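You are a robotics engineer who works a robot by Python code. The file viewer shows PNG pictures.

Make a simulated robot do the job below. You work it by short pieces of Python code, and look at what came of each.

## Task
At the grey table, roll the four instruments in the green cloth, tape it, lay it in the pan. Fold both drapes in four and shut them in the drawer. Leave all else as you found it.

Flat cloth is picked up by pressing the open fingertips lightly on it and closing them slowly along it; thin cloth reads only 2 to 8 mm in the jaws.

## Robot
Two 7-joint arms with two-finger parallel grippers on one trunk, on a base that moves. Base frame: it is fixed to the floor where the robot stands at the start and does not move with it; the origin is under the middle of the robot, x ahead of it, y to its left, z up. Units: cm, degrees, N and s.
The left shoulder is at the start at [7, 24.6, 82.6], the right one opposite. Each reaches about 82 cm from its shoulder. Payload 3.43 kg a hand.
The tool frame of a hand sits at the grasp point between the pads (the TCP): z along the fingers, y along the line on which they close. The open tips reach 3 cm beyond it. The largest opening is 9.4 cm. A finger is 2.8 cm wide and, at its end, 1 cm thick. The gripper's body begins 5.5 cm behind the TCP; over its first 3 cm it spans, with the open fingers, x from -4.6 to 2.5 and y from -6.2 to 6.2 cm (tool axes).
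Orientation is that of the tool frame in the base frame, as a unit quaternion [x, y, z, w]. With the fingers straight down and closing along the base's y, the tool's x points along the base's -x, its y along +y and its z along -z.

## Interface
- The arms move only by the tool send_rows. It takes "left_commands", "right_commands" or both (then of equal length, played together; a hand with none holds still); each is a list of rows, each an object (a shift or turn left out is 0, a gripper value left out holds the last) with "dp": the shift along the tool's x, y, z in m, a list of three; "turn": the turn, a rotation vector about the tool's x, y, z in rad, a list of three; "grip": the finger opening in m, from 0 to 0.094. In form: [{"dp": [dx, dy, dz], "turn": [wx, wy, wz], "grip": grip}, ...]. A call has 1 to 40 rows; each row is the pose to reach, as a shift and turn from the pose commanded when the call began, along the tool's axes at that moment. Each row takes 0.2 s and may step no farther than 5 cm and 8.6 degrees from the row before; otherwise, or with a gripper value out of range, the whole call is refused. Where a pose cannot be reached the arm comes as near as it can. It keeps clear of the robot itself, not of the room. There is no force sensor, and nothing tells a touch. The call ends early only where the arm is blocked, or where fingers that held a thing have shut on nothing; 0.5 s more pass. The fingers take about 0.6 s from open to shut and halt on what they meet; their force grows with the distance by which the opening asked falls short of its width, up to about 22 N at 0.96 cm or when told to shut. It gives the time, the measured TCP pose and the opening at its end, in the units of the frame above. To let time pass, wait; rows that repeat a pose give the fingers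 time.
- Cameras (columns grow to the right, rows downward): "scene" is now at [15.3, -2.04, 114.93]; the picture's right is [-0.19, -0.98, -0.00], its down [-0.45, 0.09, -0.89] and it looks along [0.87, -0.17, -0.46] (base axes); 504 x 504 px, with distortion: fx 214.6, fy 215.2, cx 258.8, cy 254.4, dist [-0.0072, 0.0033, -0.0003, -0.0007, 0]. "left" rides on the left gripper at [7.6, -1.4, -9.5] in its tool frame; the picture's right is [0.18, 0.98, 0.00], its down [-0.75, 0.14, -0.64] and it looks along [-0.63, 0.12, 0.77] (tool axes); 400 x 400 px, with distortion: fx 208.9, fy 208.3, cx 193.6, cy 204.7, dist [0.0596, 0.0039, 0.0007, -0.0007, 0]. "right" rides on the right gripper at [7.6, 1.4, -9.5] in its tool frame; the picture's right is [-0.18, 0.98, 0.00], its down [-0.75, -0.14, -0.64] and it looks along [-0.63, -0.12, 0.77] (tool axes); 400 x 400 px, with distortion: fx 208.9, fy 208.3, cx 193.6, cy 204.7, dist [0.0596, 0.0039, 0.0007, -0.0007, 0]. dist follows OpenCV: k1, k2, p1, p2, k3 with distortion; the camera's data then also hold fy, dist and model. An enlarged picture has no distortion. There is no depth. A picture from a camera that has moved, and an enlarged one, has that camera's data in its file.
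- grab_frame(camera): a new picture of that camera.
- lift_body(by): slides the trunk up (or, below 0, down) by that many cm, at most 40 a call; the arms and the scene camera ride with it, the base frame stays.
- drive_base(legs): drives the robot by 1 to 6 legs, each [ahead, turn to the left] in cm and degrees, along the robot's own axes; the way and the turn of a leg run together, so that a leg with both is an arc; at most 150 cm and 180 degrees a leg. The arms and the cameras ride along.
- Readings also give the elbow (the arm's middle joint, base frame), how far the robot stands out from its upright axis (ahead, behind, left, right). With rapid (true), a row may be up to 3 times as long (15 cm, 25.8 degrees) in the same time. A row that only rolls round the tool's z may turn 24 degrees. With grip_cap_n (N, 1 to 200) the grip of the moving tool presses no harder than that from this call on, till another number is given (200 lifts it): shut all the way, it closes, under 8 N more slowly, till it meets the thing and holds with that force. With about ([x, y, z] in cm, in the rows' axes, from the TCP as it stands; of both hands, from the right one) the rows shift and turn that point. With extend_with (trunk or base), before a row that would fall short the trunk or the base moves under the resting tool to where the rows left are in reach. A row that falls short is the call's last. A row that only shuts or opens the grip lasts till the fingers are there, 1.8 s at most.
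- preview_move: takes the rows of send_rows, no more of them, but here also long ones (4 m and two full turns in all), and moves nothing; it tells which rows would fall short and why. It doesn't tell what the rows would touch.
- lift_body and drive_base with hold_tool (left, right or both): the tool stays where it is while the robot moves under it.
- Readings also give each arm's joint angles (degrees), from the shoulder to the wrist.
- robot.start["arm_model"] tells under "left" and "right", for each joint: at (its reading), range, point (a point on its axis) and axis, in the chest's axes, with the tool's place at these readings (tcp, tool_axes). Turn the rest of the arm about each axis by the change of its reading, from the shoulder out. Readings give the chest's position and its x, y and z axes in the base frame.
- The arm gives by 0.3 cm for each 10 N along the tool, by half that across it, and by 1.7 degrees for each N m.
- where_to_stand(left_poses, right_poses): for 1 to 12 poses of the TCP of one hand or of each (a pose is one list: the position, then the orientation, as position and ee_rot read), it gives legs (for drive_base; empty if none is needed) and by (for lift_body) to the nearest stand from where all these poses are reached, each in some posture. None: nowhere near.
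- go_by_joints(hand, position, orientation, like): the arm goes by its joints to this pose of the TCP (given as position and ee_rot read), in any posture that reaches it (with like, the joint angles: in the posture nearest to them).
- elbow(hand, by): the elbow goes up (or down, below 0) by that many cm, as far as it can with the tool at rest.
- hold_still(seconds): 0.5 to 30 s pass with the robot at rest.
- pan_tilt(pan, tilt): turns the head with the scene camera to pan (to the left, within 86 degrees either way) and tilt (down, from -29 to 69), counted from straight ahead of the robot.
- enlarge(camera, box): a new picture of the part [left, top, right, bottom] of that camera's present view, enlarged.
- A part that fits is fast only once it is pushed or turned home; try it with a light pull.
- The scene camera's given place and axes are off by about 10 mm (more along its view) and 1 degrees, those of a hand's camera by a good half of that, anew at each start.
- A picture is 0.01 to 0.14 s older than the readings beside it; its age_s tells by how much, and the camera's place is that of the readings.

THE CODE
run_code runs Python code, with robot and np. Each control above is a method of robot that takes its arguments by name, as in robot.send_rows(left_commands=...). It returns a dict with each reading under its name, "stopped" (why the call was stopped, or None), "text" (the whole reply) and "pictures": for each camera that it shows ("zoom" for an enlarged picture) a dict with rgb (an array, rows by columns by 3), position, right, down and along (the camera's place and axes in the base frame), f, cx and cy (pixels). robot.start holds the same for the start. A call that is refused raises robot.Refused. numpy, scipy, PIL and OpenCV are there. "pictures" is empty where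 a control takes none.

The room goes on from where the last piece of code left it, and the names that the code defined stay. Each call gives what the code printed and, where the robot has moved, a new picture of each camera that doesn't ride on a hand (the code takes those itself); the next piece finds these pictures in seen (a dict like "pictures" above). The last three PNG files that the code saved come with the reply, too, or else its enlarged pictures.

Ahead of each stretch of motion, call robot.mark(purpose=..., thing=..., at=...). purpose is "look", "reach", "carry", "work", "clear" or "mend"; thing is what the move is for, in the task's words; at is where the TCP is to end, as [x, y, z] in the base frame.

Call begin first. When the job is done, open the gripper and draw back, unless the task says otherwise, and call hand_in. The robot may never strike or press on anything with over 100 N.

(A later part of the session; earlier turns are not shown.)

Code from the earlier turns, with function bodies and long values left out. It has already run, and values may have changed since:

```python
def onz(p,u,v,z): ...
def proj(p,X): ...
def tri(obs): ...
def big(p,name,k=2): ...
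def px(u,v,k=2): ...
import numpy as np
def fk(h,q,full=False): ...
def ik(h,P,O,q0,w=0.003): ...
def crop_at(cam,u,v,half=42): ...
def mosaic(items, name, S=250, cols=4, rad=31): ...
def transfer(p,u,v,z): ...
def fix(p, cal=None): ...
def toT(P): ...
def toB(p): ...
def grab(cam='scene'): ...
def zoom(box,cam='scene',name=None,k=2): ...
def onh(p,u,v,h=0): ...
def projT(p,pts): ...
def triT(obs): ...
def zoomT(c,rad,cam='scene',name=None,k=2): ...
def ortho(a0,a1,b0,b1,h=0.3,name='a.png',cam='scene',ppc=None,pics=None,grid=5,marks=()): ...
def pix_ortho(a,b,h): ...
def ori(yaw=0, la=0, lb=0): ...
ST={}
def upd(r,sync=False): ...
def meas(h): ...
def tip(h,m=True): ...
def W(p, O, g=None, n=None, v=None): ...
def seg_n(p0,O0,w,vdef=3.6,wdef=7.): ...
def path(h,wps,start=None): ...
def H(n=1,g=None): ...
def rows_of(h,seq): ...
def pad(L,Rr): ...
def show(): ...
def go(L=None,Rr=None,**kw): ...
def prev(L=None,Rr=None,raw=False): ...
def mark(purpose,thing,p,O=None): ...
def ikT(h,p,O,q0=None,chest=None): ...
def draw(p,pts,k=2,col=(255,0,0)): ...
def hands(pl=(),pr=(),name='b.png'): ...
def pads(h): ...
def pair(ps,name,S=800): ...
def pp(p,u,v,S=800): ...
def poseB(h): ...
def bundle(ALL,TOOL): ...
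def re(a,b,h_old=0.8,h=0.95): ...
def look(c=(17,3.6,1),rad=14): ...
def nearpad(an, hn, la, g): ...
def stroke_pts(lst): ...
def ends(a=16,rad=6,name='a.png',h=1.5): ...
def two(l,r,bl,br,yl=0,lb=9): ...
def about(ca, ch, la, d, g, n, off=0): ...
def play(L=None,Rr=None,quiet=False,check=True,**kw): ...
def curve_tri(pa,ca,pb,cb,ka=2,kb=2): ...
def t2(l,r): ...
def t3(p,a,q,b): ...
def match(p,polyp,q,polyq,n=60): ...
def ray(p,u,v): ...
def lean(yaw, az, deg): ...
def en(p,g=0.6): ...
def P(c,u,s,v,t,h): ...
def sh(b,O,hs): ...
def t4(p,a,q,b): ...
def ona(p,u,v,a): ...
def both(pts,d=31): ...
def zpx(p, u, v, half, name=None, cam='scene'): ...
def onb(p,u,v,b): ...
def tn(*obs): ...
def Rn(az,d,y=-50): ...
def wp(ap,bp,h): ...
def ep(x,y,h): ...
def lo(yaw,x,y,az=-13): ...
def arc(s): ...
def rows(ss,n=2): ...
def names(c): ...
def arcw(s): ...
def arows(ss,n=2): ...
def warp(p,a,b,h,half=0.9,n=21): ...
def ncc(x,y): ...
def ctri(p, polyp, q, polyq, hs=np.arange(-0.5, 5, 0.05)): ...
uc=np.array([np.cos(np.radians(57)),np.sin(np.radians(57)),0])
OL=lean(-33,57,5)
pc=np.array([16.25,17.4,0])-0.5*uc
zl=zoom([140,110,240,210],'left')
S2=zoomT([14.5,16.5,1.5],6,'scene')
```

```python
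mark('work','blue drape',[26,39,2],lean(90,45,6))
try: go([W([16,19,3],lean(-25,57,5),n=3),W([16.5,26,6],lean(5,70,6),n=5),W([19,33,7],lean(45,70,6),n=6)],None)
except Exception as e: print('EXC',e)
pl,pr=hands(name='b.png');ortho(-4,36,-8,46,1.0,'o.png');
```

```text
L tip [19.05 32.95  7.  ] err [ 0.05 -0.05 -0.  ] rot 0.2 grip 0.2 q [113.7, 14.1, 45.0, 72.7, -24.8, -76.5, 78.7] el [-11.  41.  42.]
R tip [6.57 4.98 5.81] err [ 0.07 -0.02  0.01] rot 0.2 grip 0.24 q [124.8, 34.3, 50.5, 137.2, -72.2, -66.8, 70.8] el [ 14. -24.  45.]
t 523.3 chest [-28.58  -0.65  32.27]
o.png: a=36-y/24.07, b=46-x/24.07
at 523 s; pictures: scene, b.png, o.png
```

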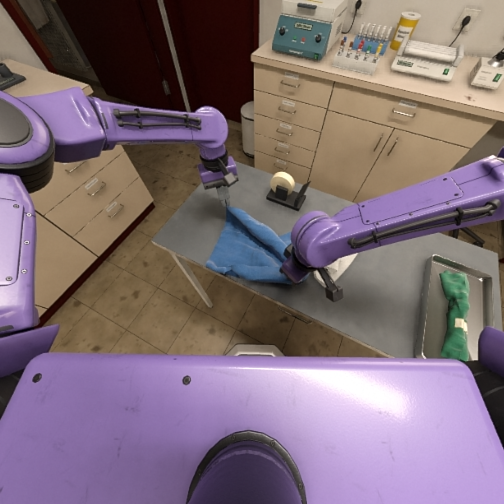

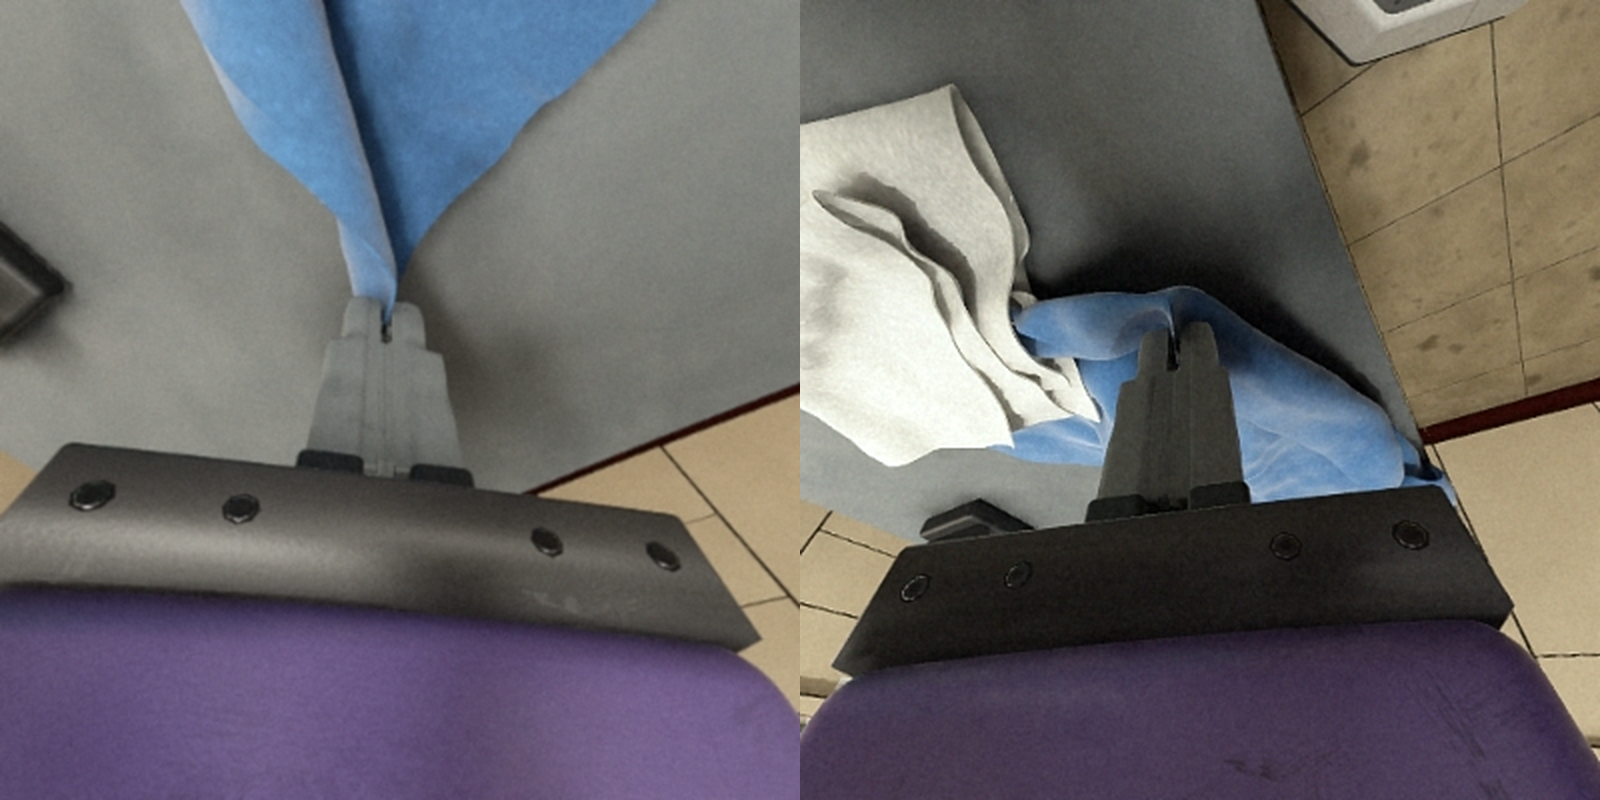

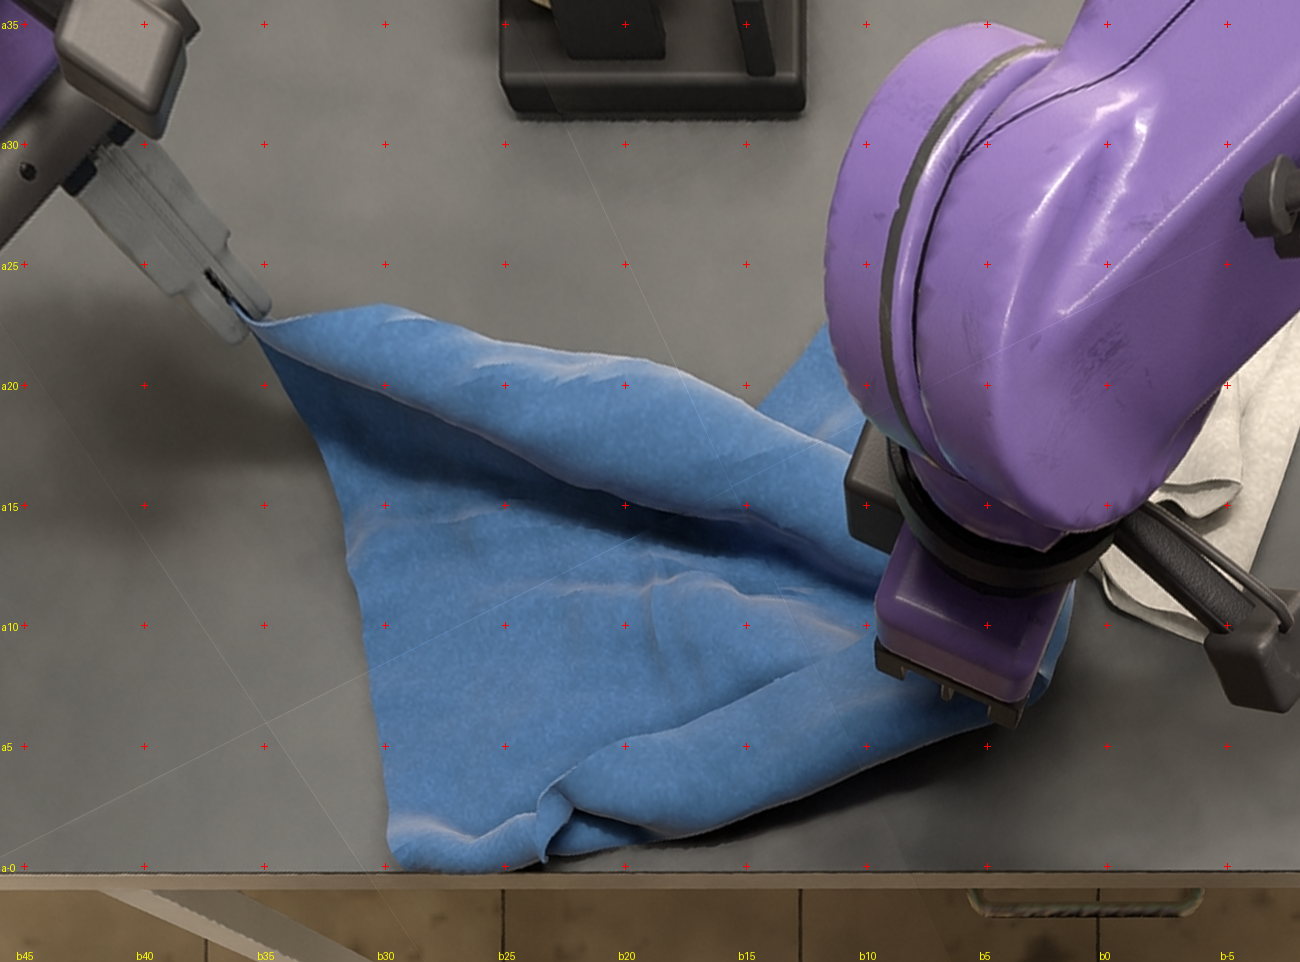

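```python
try: go([W([23,36.5,6],lean(70,60,6),n=4),W([26,38,4.5],lean(90,50,6),n=4)],None)
except Exception as e: print('EXC',e)
pl,pr=hands(name='b.png');ortho(-4,36,-8,46,1.0,'o.png');
```

```text
L tip [25.96 37.92  4.5 ] err [-0.04 -0.08 -0.  ] rot 0.2 grip 0.2 q [93.6, -4.5, 37.6, 21.2, -4.6, -97.4, 111.1] el [-5. 33. 32.]
R tip [6.56 5.04 5.84] err [0.06 0.04 0.04] rot 0.4 grip 0.24 q [124.8, 34.3, 50.5, 137.2, -72.5, -66.7, 70.9] el [ 14. -24.  45.]
t 525.6 chest [-28.64  -0.65  32.28]
o.png: a=36-y/24.07, b=46-x/24.07
at 526 s; pictures: scene, b.png, o.png
```

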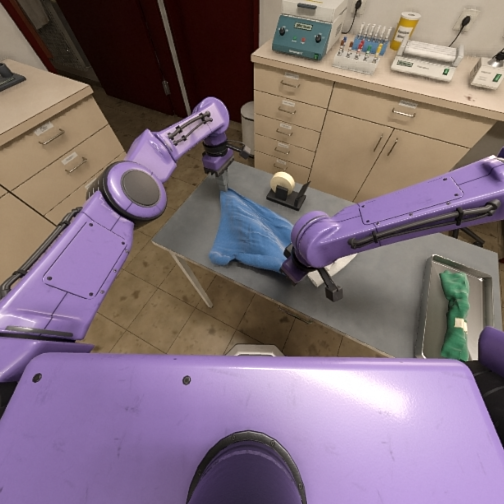

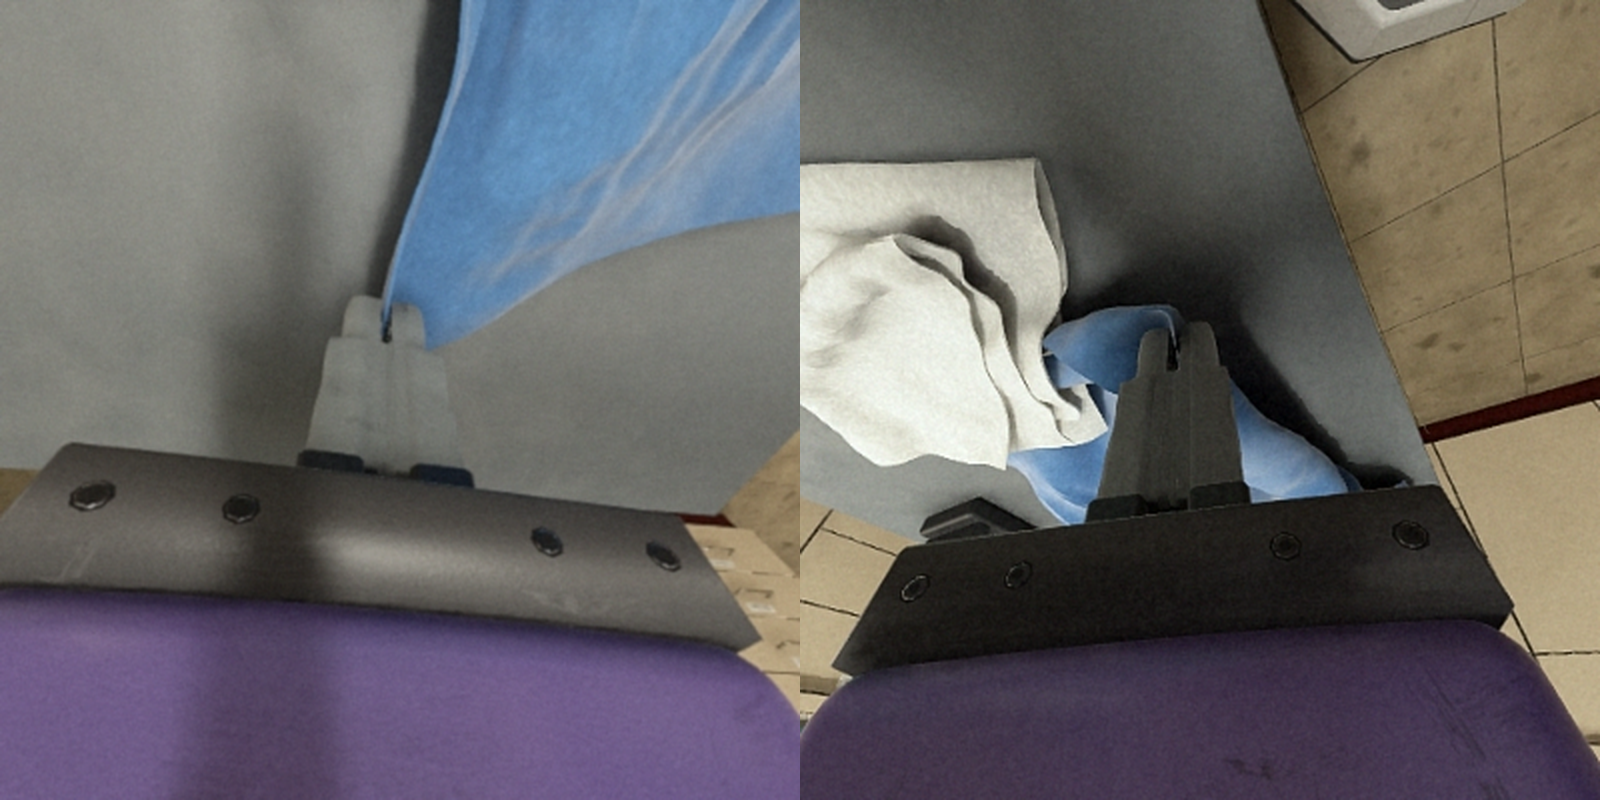

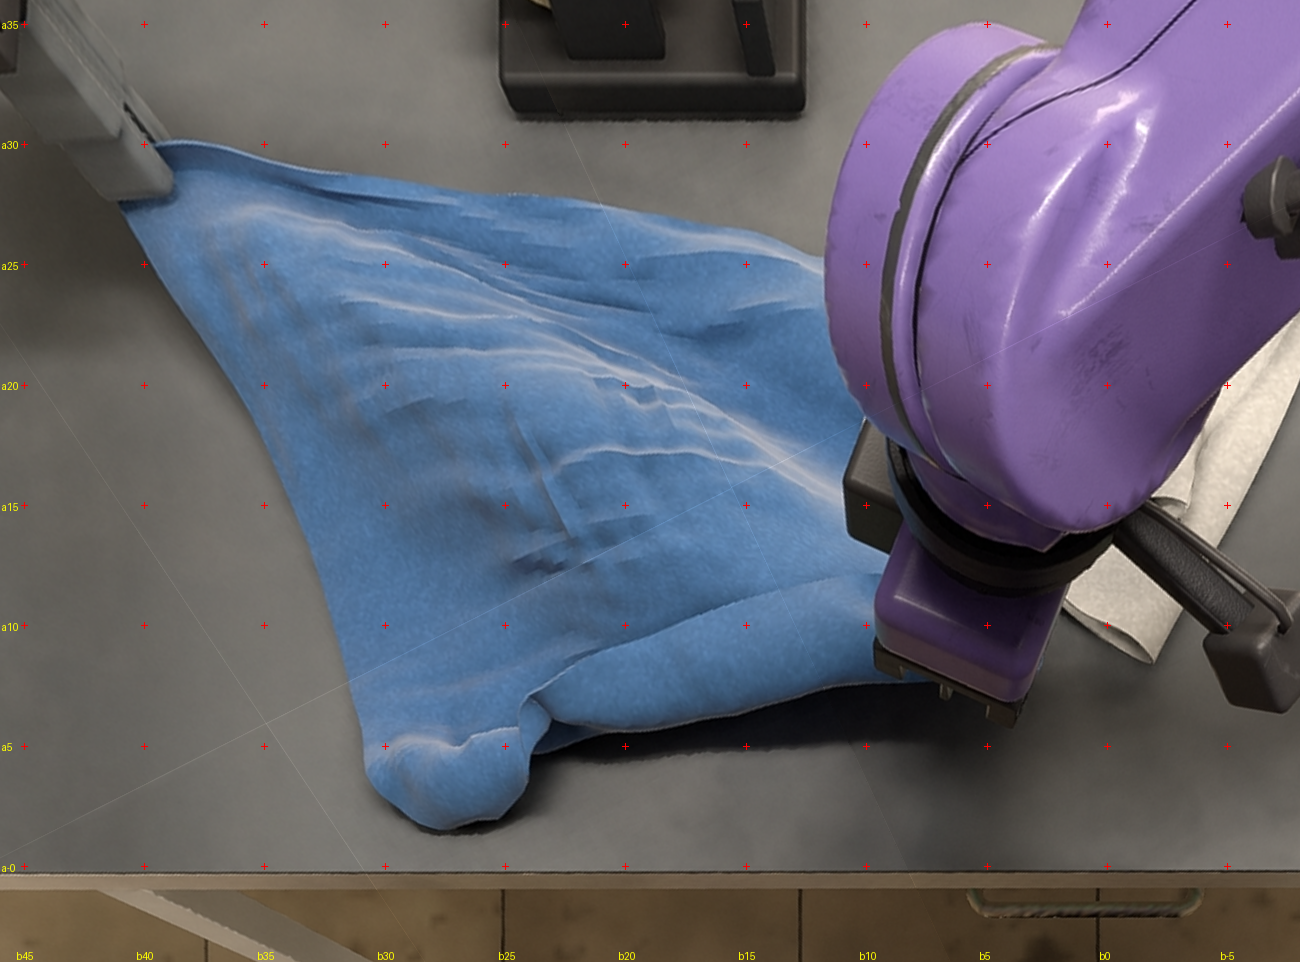

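```python
OL=lean(90,60,3)
try:
    go([W([25.3,37.4,0.8],OL,n=4)],None)
    mark('clear','blue drape',[8,33,9],lean(20,90,6))
    go([W([26.5,37.6,0.7],OL,g=2.6,n=3),W([27.9,37.9,0.7],lean(90,150,3),n=2),W([27.5,38,4.5],lean(85,150,5),n=2),W([16,37,9],lean(50,120,6),g=3.2,n=5),W([6,33,9],lean(15,100,8),n=5)],None)
except Exception as e: print('EXC',e)
pl,pr=hands(name='b.png');ortho(-4,36,-8,46,0.5,'o.png');
```

```text
L tip [25.29 37.4   0.75] err [-0.01 -0.   -0.05] rot 0.3 grip 0.2 q [98.1, -1.1, 33.6, 38.0, -11.0, -80.2, 109.3] el [-6. 35. 34.]
R tip [6.56 5.01 5.8 ] err [0.06 0.01 0.  ] rot 0.3 grip 0.24 q [124.8, 34.3, 50.4, 137.2, -72.4, -66.8, 70.9] el [ 14. -24.  45.]
t 526.9 chest [-28.59  -0.64  32.27]
L tip [ 6.05 32.98  9.06] err [ 0.05 -0.02  0.06] rot 0.4 grip 3.19 q [129.9, 38.3, 41.1, 111.9, -41.2, -65.9, 57.9] el [-22.  48.  46.]
R tip [6.51 5.01 5.82] err [0.01 0.01 0.02] rot 0.2 grip 0.24 q [124.8, 34.3, 50.5, 137.2, -72.2, -66.8, 70.8] el [ 14. -24.  45.]
t 531.0 chest [-28.65  -0.61  32.27]
o.png: a=36-y/24.07, b=46-x/24.07
at 531 s; pictures: scene, b.png, o.png
```

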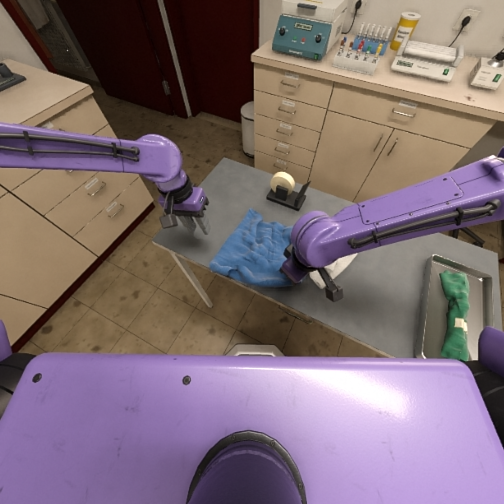

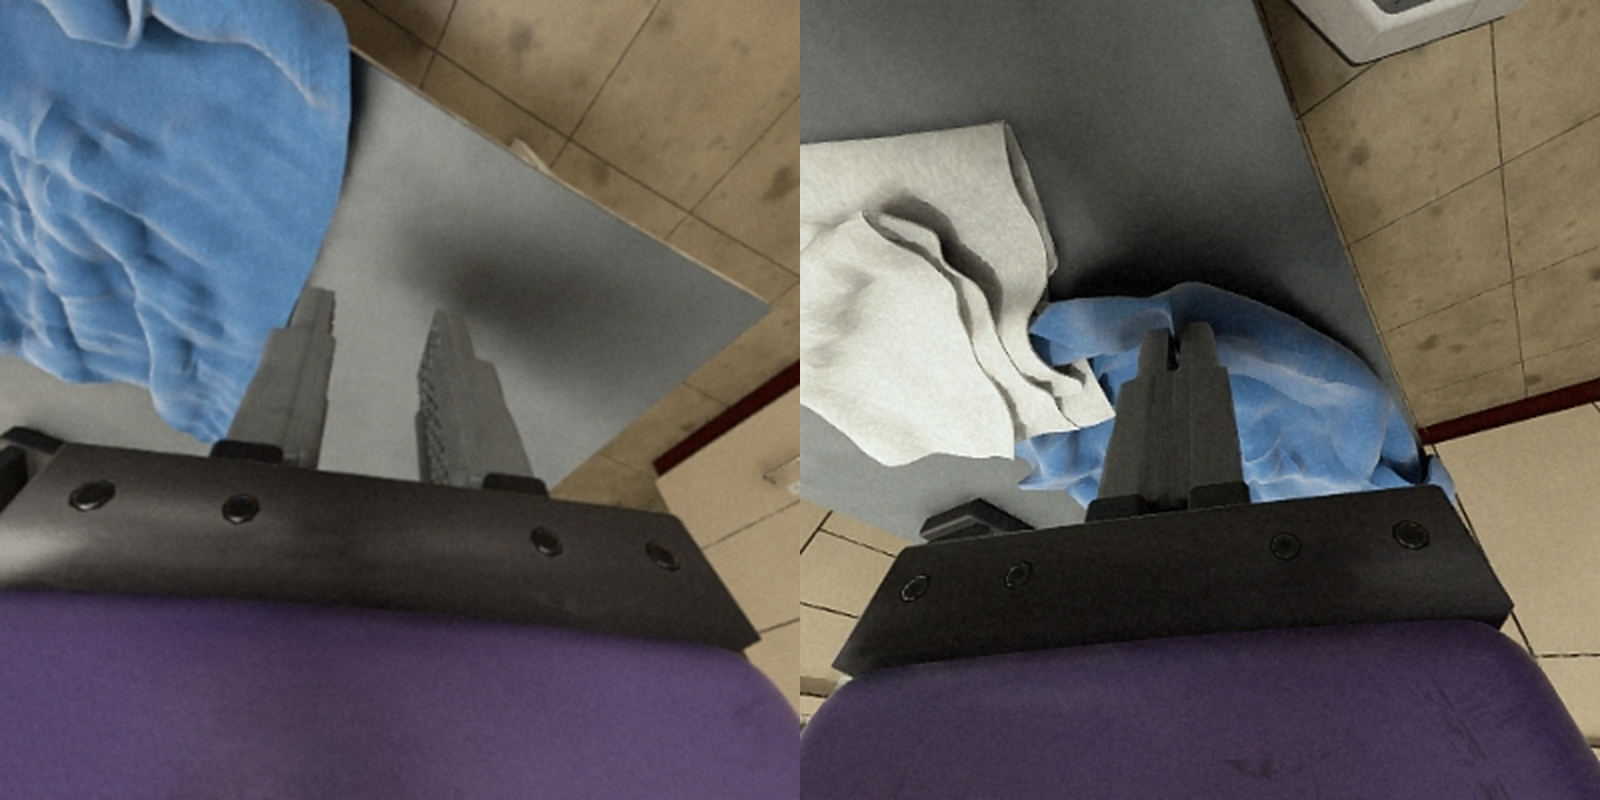

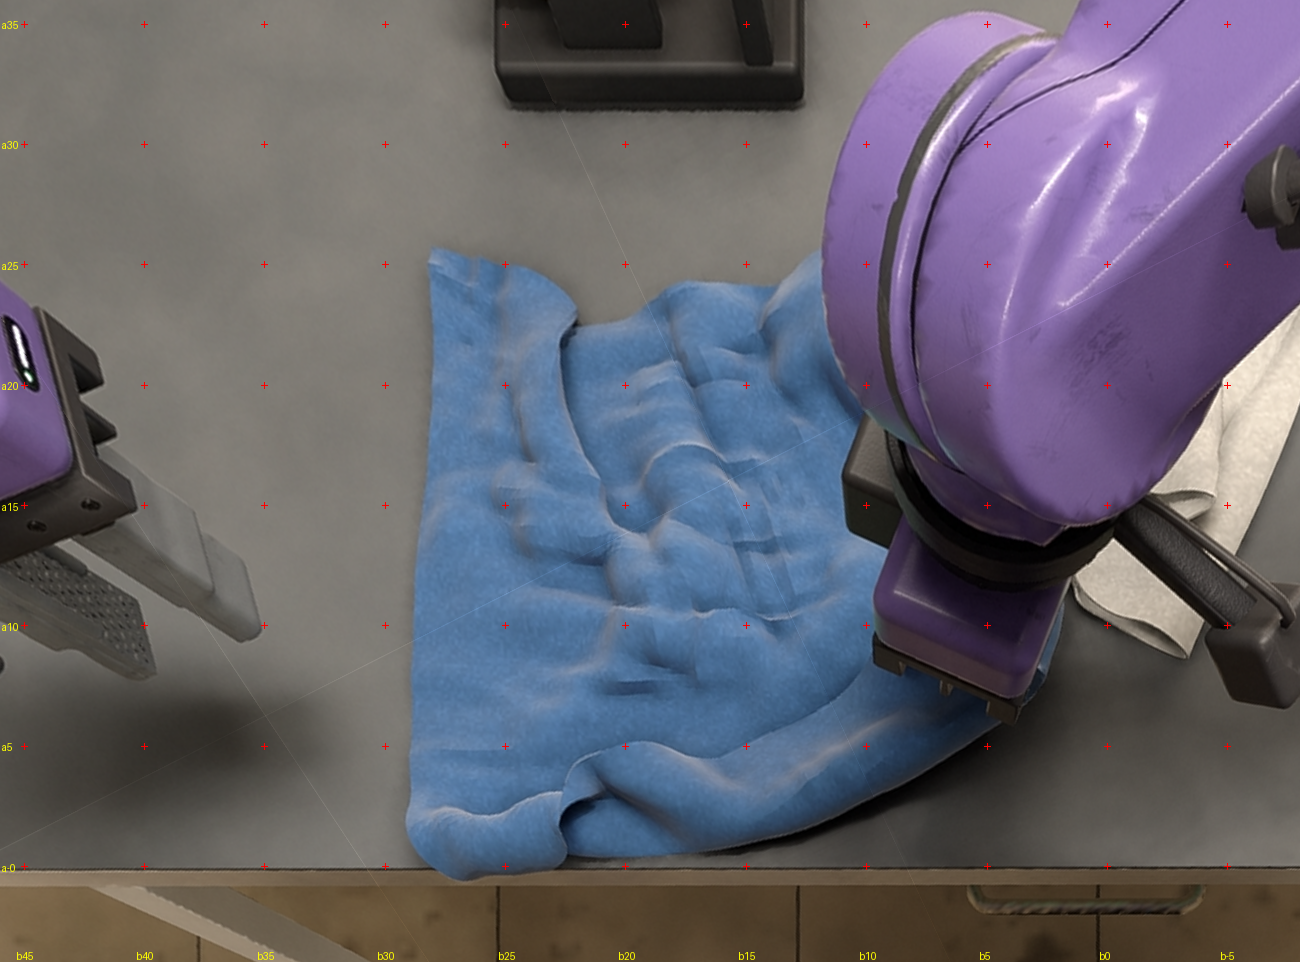

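```python
S2=zoomT([3,25,1],6,'scene');S3=zoomT([24,26,0.5],5,'scene');zl=zoom([20,0,200,100],'left')
pair([en(S2),en(S3)],'z.png');pair([en(zl)],'z2.png')
for u in [(300,330),(400,400)]: pass
```

```text
at 531 s; pictures: z.png, z2.png
```

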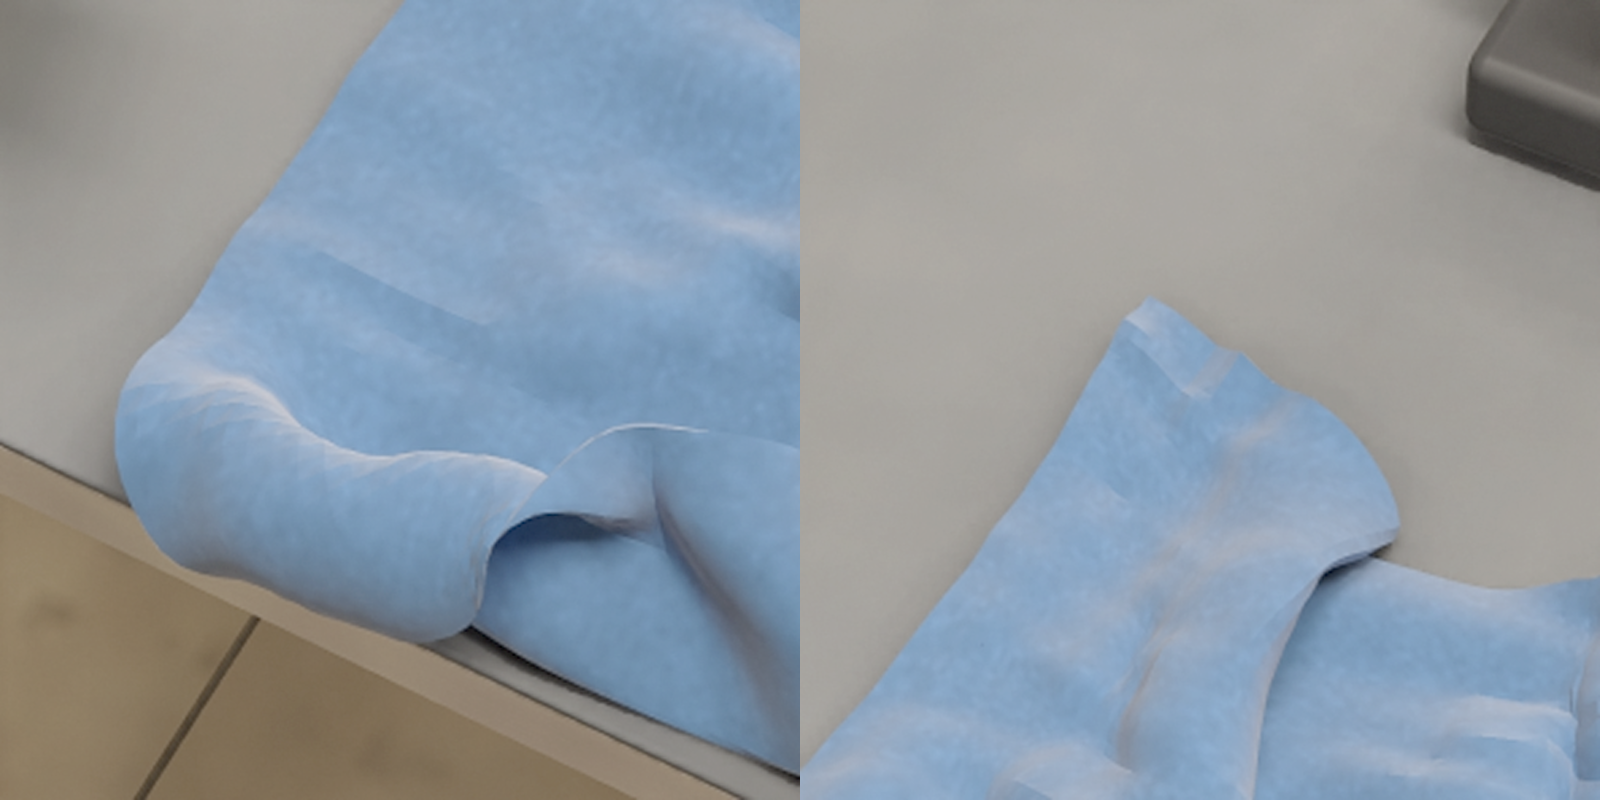

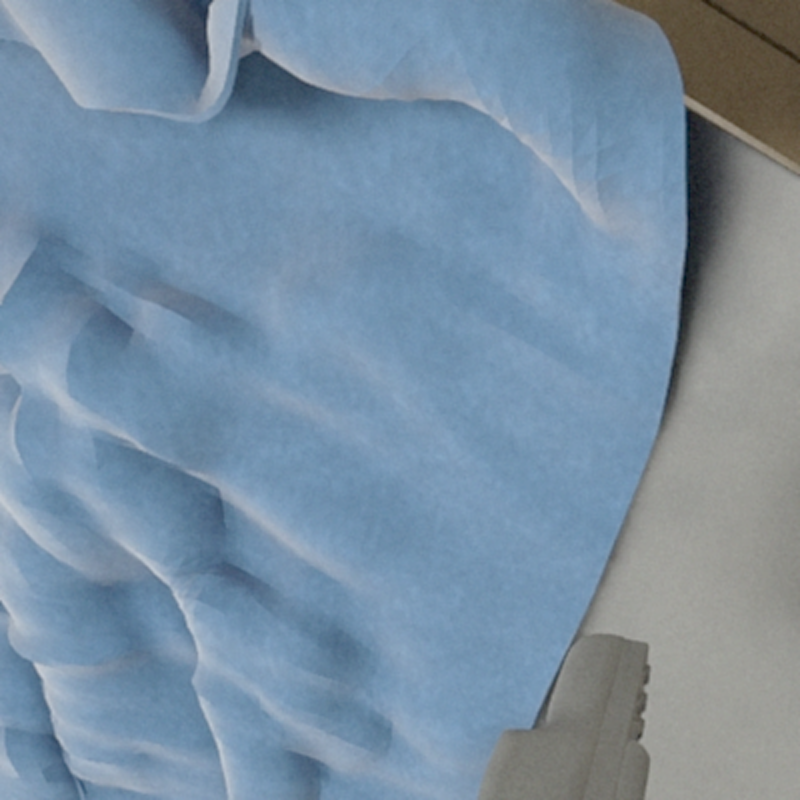

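```python
c1=onh(S3,*pp(S3,350,298),0.3);e=onh(S3,*pp(S3,250,452),0.2);print(c1,e)
OL=lean(0,90,3.5);pc=np.array([c1[0]-1.7,(c1[1]+e[1])/2-0.85,-0.14])
mark('mend','blue drape',pc,OL)
go([W(pc+[-5,2.5,6],lean(4,90,5),g=2.8,n=5),W(pc+[0,0,2.2],OL,n=4)],[W([9.5,8,5.8],lo(66,-6,-4,0),n=6),H(3)])
zl=zoom([120,90,260,230],'left');pair([en(zl)],'z.png');print(np.round(pads('left'),2))
```

```text
[25.83 28.08  0.3 ] [22.14 28.08  0.2 ]
L tip [24.16 27.21  2.06] err [ 0.03 -0.02 -0.  ] rot 0.2 grip 2.88 q [101.0, 2.4, 51.8, 56.7, -32.2, -77.3, 38.5] el [-6. 36. 36.]
R tip [9.54 7.96 5.79] err [ 0.04 -0.04 -0.01] rot 0.2 grip 0.24 q [122.1, 31.2, 52.3, 128.4, -68.3, -67.2, 66.9] el [ 15. -22.  44.]
t 533.4 chest [-28.59  -0.66  32.18]
[[25.57 25.78  2.15]
 [25.56 28.65  1.96]
 [22.77 25.77  2.15]
 [22.76 28.65  1.97]]
at 533 s; pictures: scene, z.png
```

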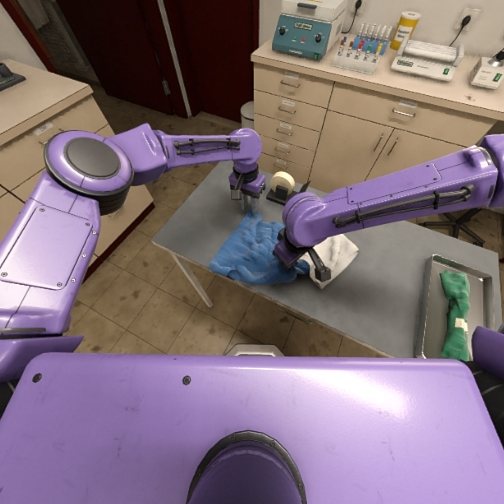

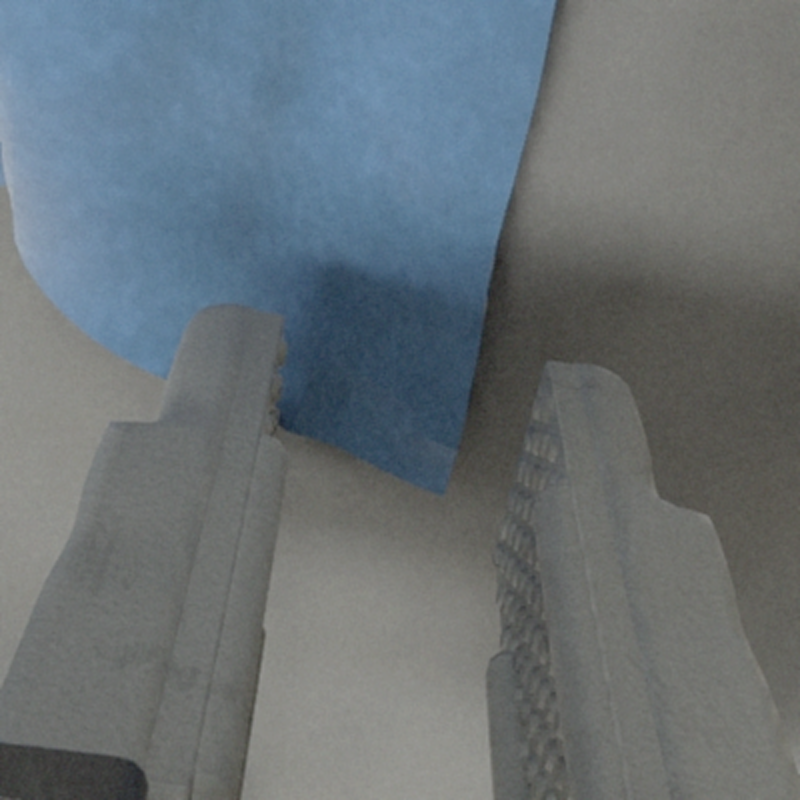

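```python
e1=onh(zl,*pp(zl,443,492),0.25);e2=onh(zl,*pp(zl,485,320),0.25);print(e1,e2)
pc=np.array([e1[0]-1.5,(e1[1]+e2[1])/2+0.55-1.42,-0.17]);print(pc)
try:
    go([W(pc+[0,0,0.7],OL,n=2),W(pc,OL,n=2),W(pc+[0,-0.8,0],OL,g=0,n=7),H(2)],None)
    if ST['left_gripper_width']>0.08:
        mark('work','blue drape',[25,33.5,1.5],OL)
        go([W(pc+[0,0.5,1.6],OL,n=2),W([25,33.3,1.8],lean(0,90,10),n=6)],None)
except Exception as e: print('EXC',e)
pl,pr=hands(name='b.png');ortho(-4,36,-8,46,0.5,'o.png');
```

```text
[25.85 28.02  0.25] [23.2  28.04  0.25]
[24.35 27.16 -0.17]
L tip [24.42 26.43  0.09] err [0.06 0.08 0.26] rot 0.2 grip 0.4 q [98.6, 0.2, 50.6, 54.3, -32.8, -75.4, 38.0] el [-6. 35. 35.]
R tip [9.49 7.96 5.81] err [-0.01 -0.04  0.01] rot 0.2 grip 0.24 q [122.1, 31.2, 52.3, 128.4, -68.3, -67.2, 66.9] el [ 15. -22.  44.]
t 536.0 chest [-28.65  -0.66  32.18]
L tip [25.04 33.26  1.84] err [ 0.04 -0.04  0.04] rot 0.0 grip 0.2 q [95.1, 7.1, 55.9, 45.5, -27.3, -82.8, 26.8] el [-7. 38. 33.]
R tip [9.53 7.95 5.79] err [ 0.03 -0.05 -0.01] rot 0.2 grip 0.24 q [122.0, 31.1, 52.2, 128.4, -68.5, -67.1, 67.0] el [ 15. -22.  44.]
t 538.7 chest [-28.6   -0.65  32.27]
o.png: a=36-y/24.07, b=46-x/24.07
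at 539 s; pictures: scene, b.png, o.png
```

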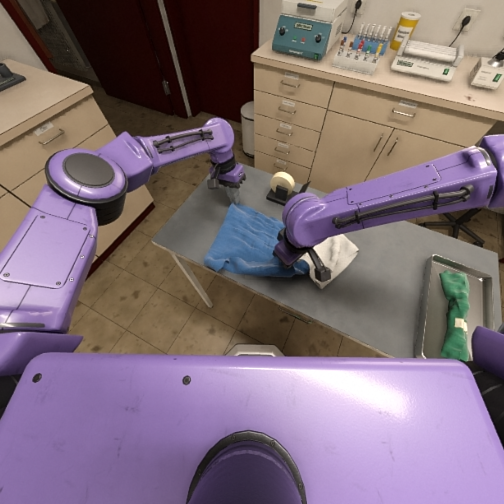

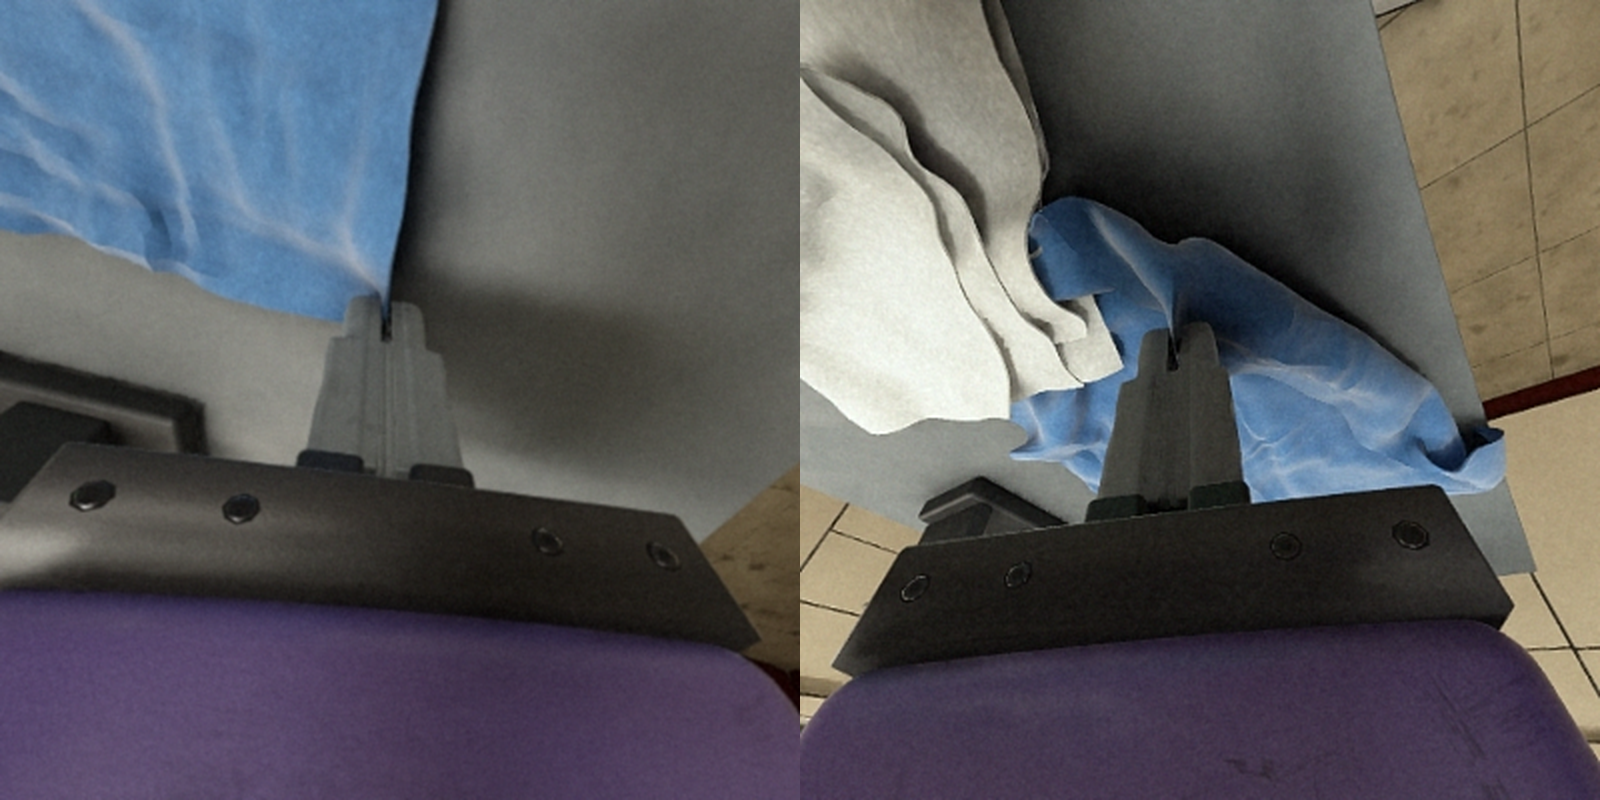

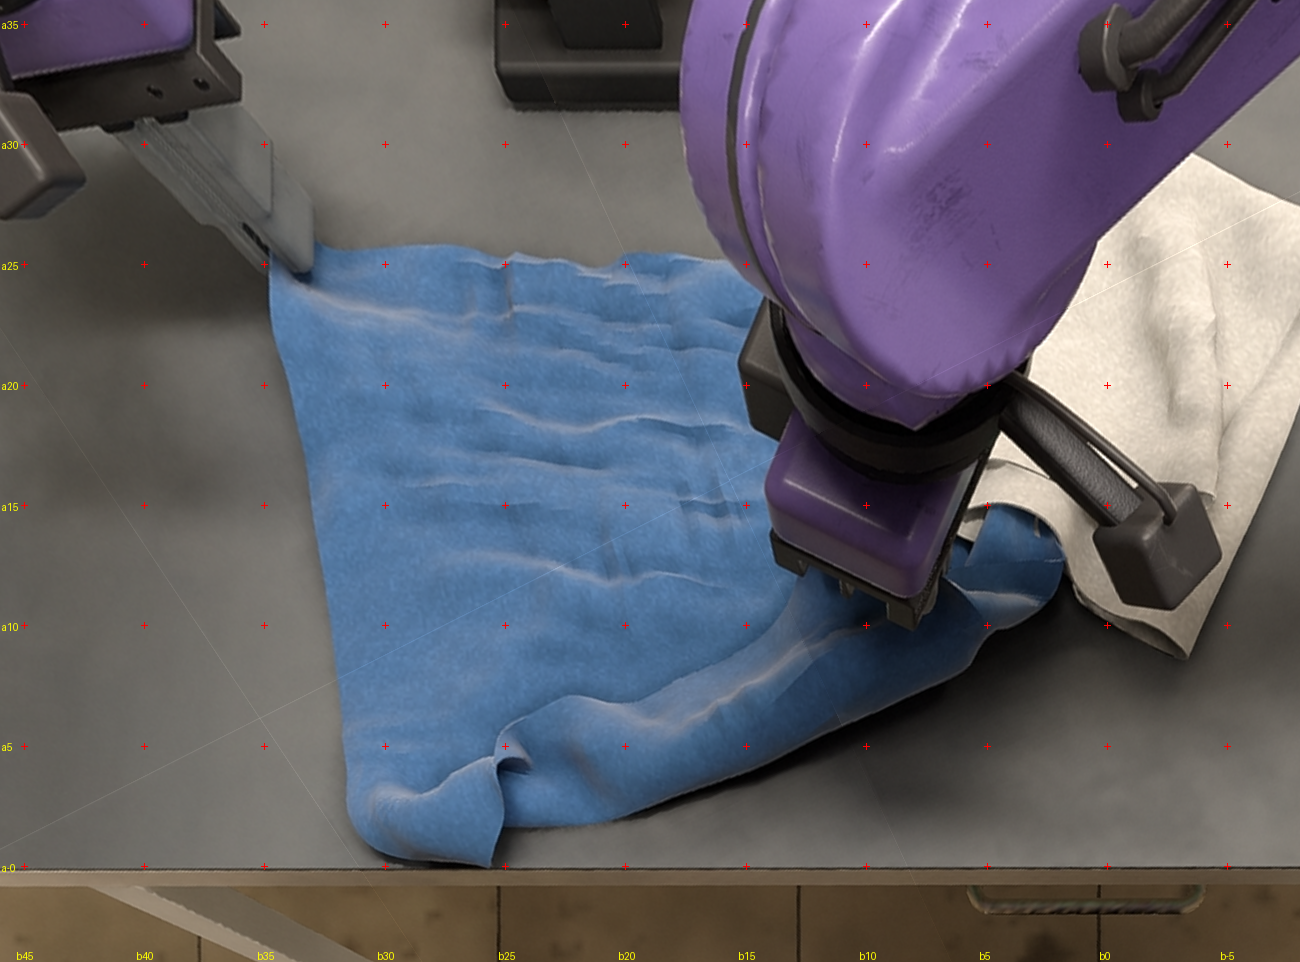

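```python
OL=lean(0,90,18)
try:
    go([W([25.3,34.3,0.9],OL,n=3)],None)
    mark('clear','blue drape',[4,31,8],lean(0,90,6))
    go([W([25.3,35.4,0.95],OL,g=2.6,n=3),W([25.3,37,1.2],OL,n=2),W([23,37.5,5],lean(-5,90,14),n=3),W([5,31,9],lean(-40,100,8),g=3.2,n=7)],None)
except Exception as e: print('EXC',e)
pl,pr=hands(name='b.png');ortho(-4,36,-8,46,0.5,'o.png');
S2=zoomT([2.5,27,1],5,'scene');zl=zoom([60,50,220,210],'left');pair([en(zl),en(S2)],'z.png')
```

```text
L tip [25.34 34.22  0.93] err [ 0.04 -0.08  0.03] rot 0.3 grip 0.2 q [89.5, 7.0, 60.3, 35.5, -20.9, -87.5, 19.5] el [-7. 38. 31.]
R tip [9.54 7.97 5.79] err [ 0.04 -0.03 -0.01] rot 0.2 grip 0.24 q [122.0, 31.2, 52.2, 128.4, -68.5, -67.1, 67.0] el [ 15. -22.  44.]
t 539.8 chest [-28.59  -0.64  32.27]
L tip [ 5.07 30.92  9.05] err [ 0.07 -0.08  0.05] rot 0.3 grip 3.19 q [118.9, 45.3, 55.6, 115.4, -49.2, -76.3, 15.6] el [-23.  50.  41.]
R tip [9.52 7.97 5.8 ] err [ 0.02 -0.03  0.  ] rot 0.2 grip 0.24 q [122.1, 31.2, 52.2, 128.4, -68.4, -67.1, 66.9] el [ 15. -22.  44.]
t 543.4 chest [-28.61  -0.63  32.22]
o.png: a=36-y/24.07, b=46-x/24.07
at 543 s; pictures: scene, b.png, o.png, z.png
```

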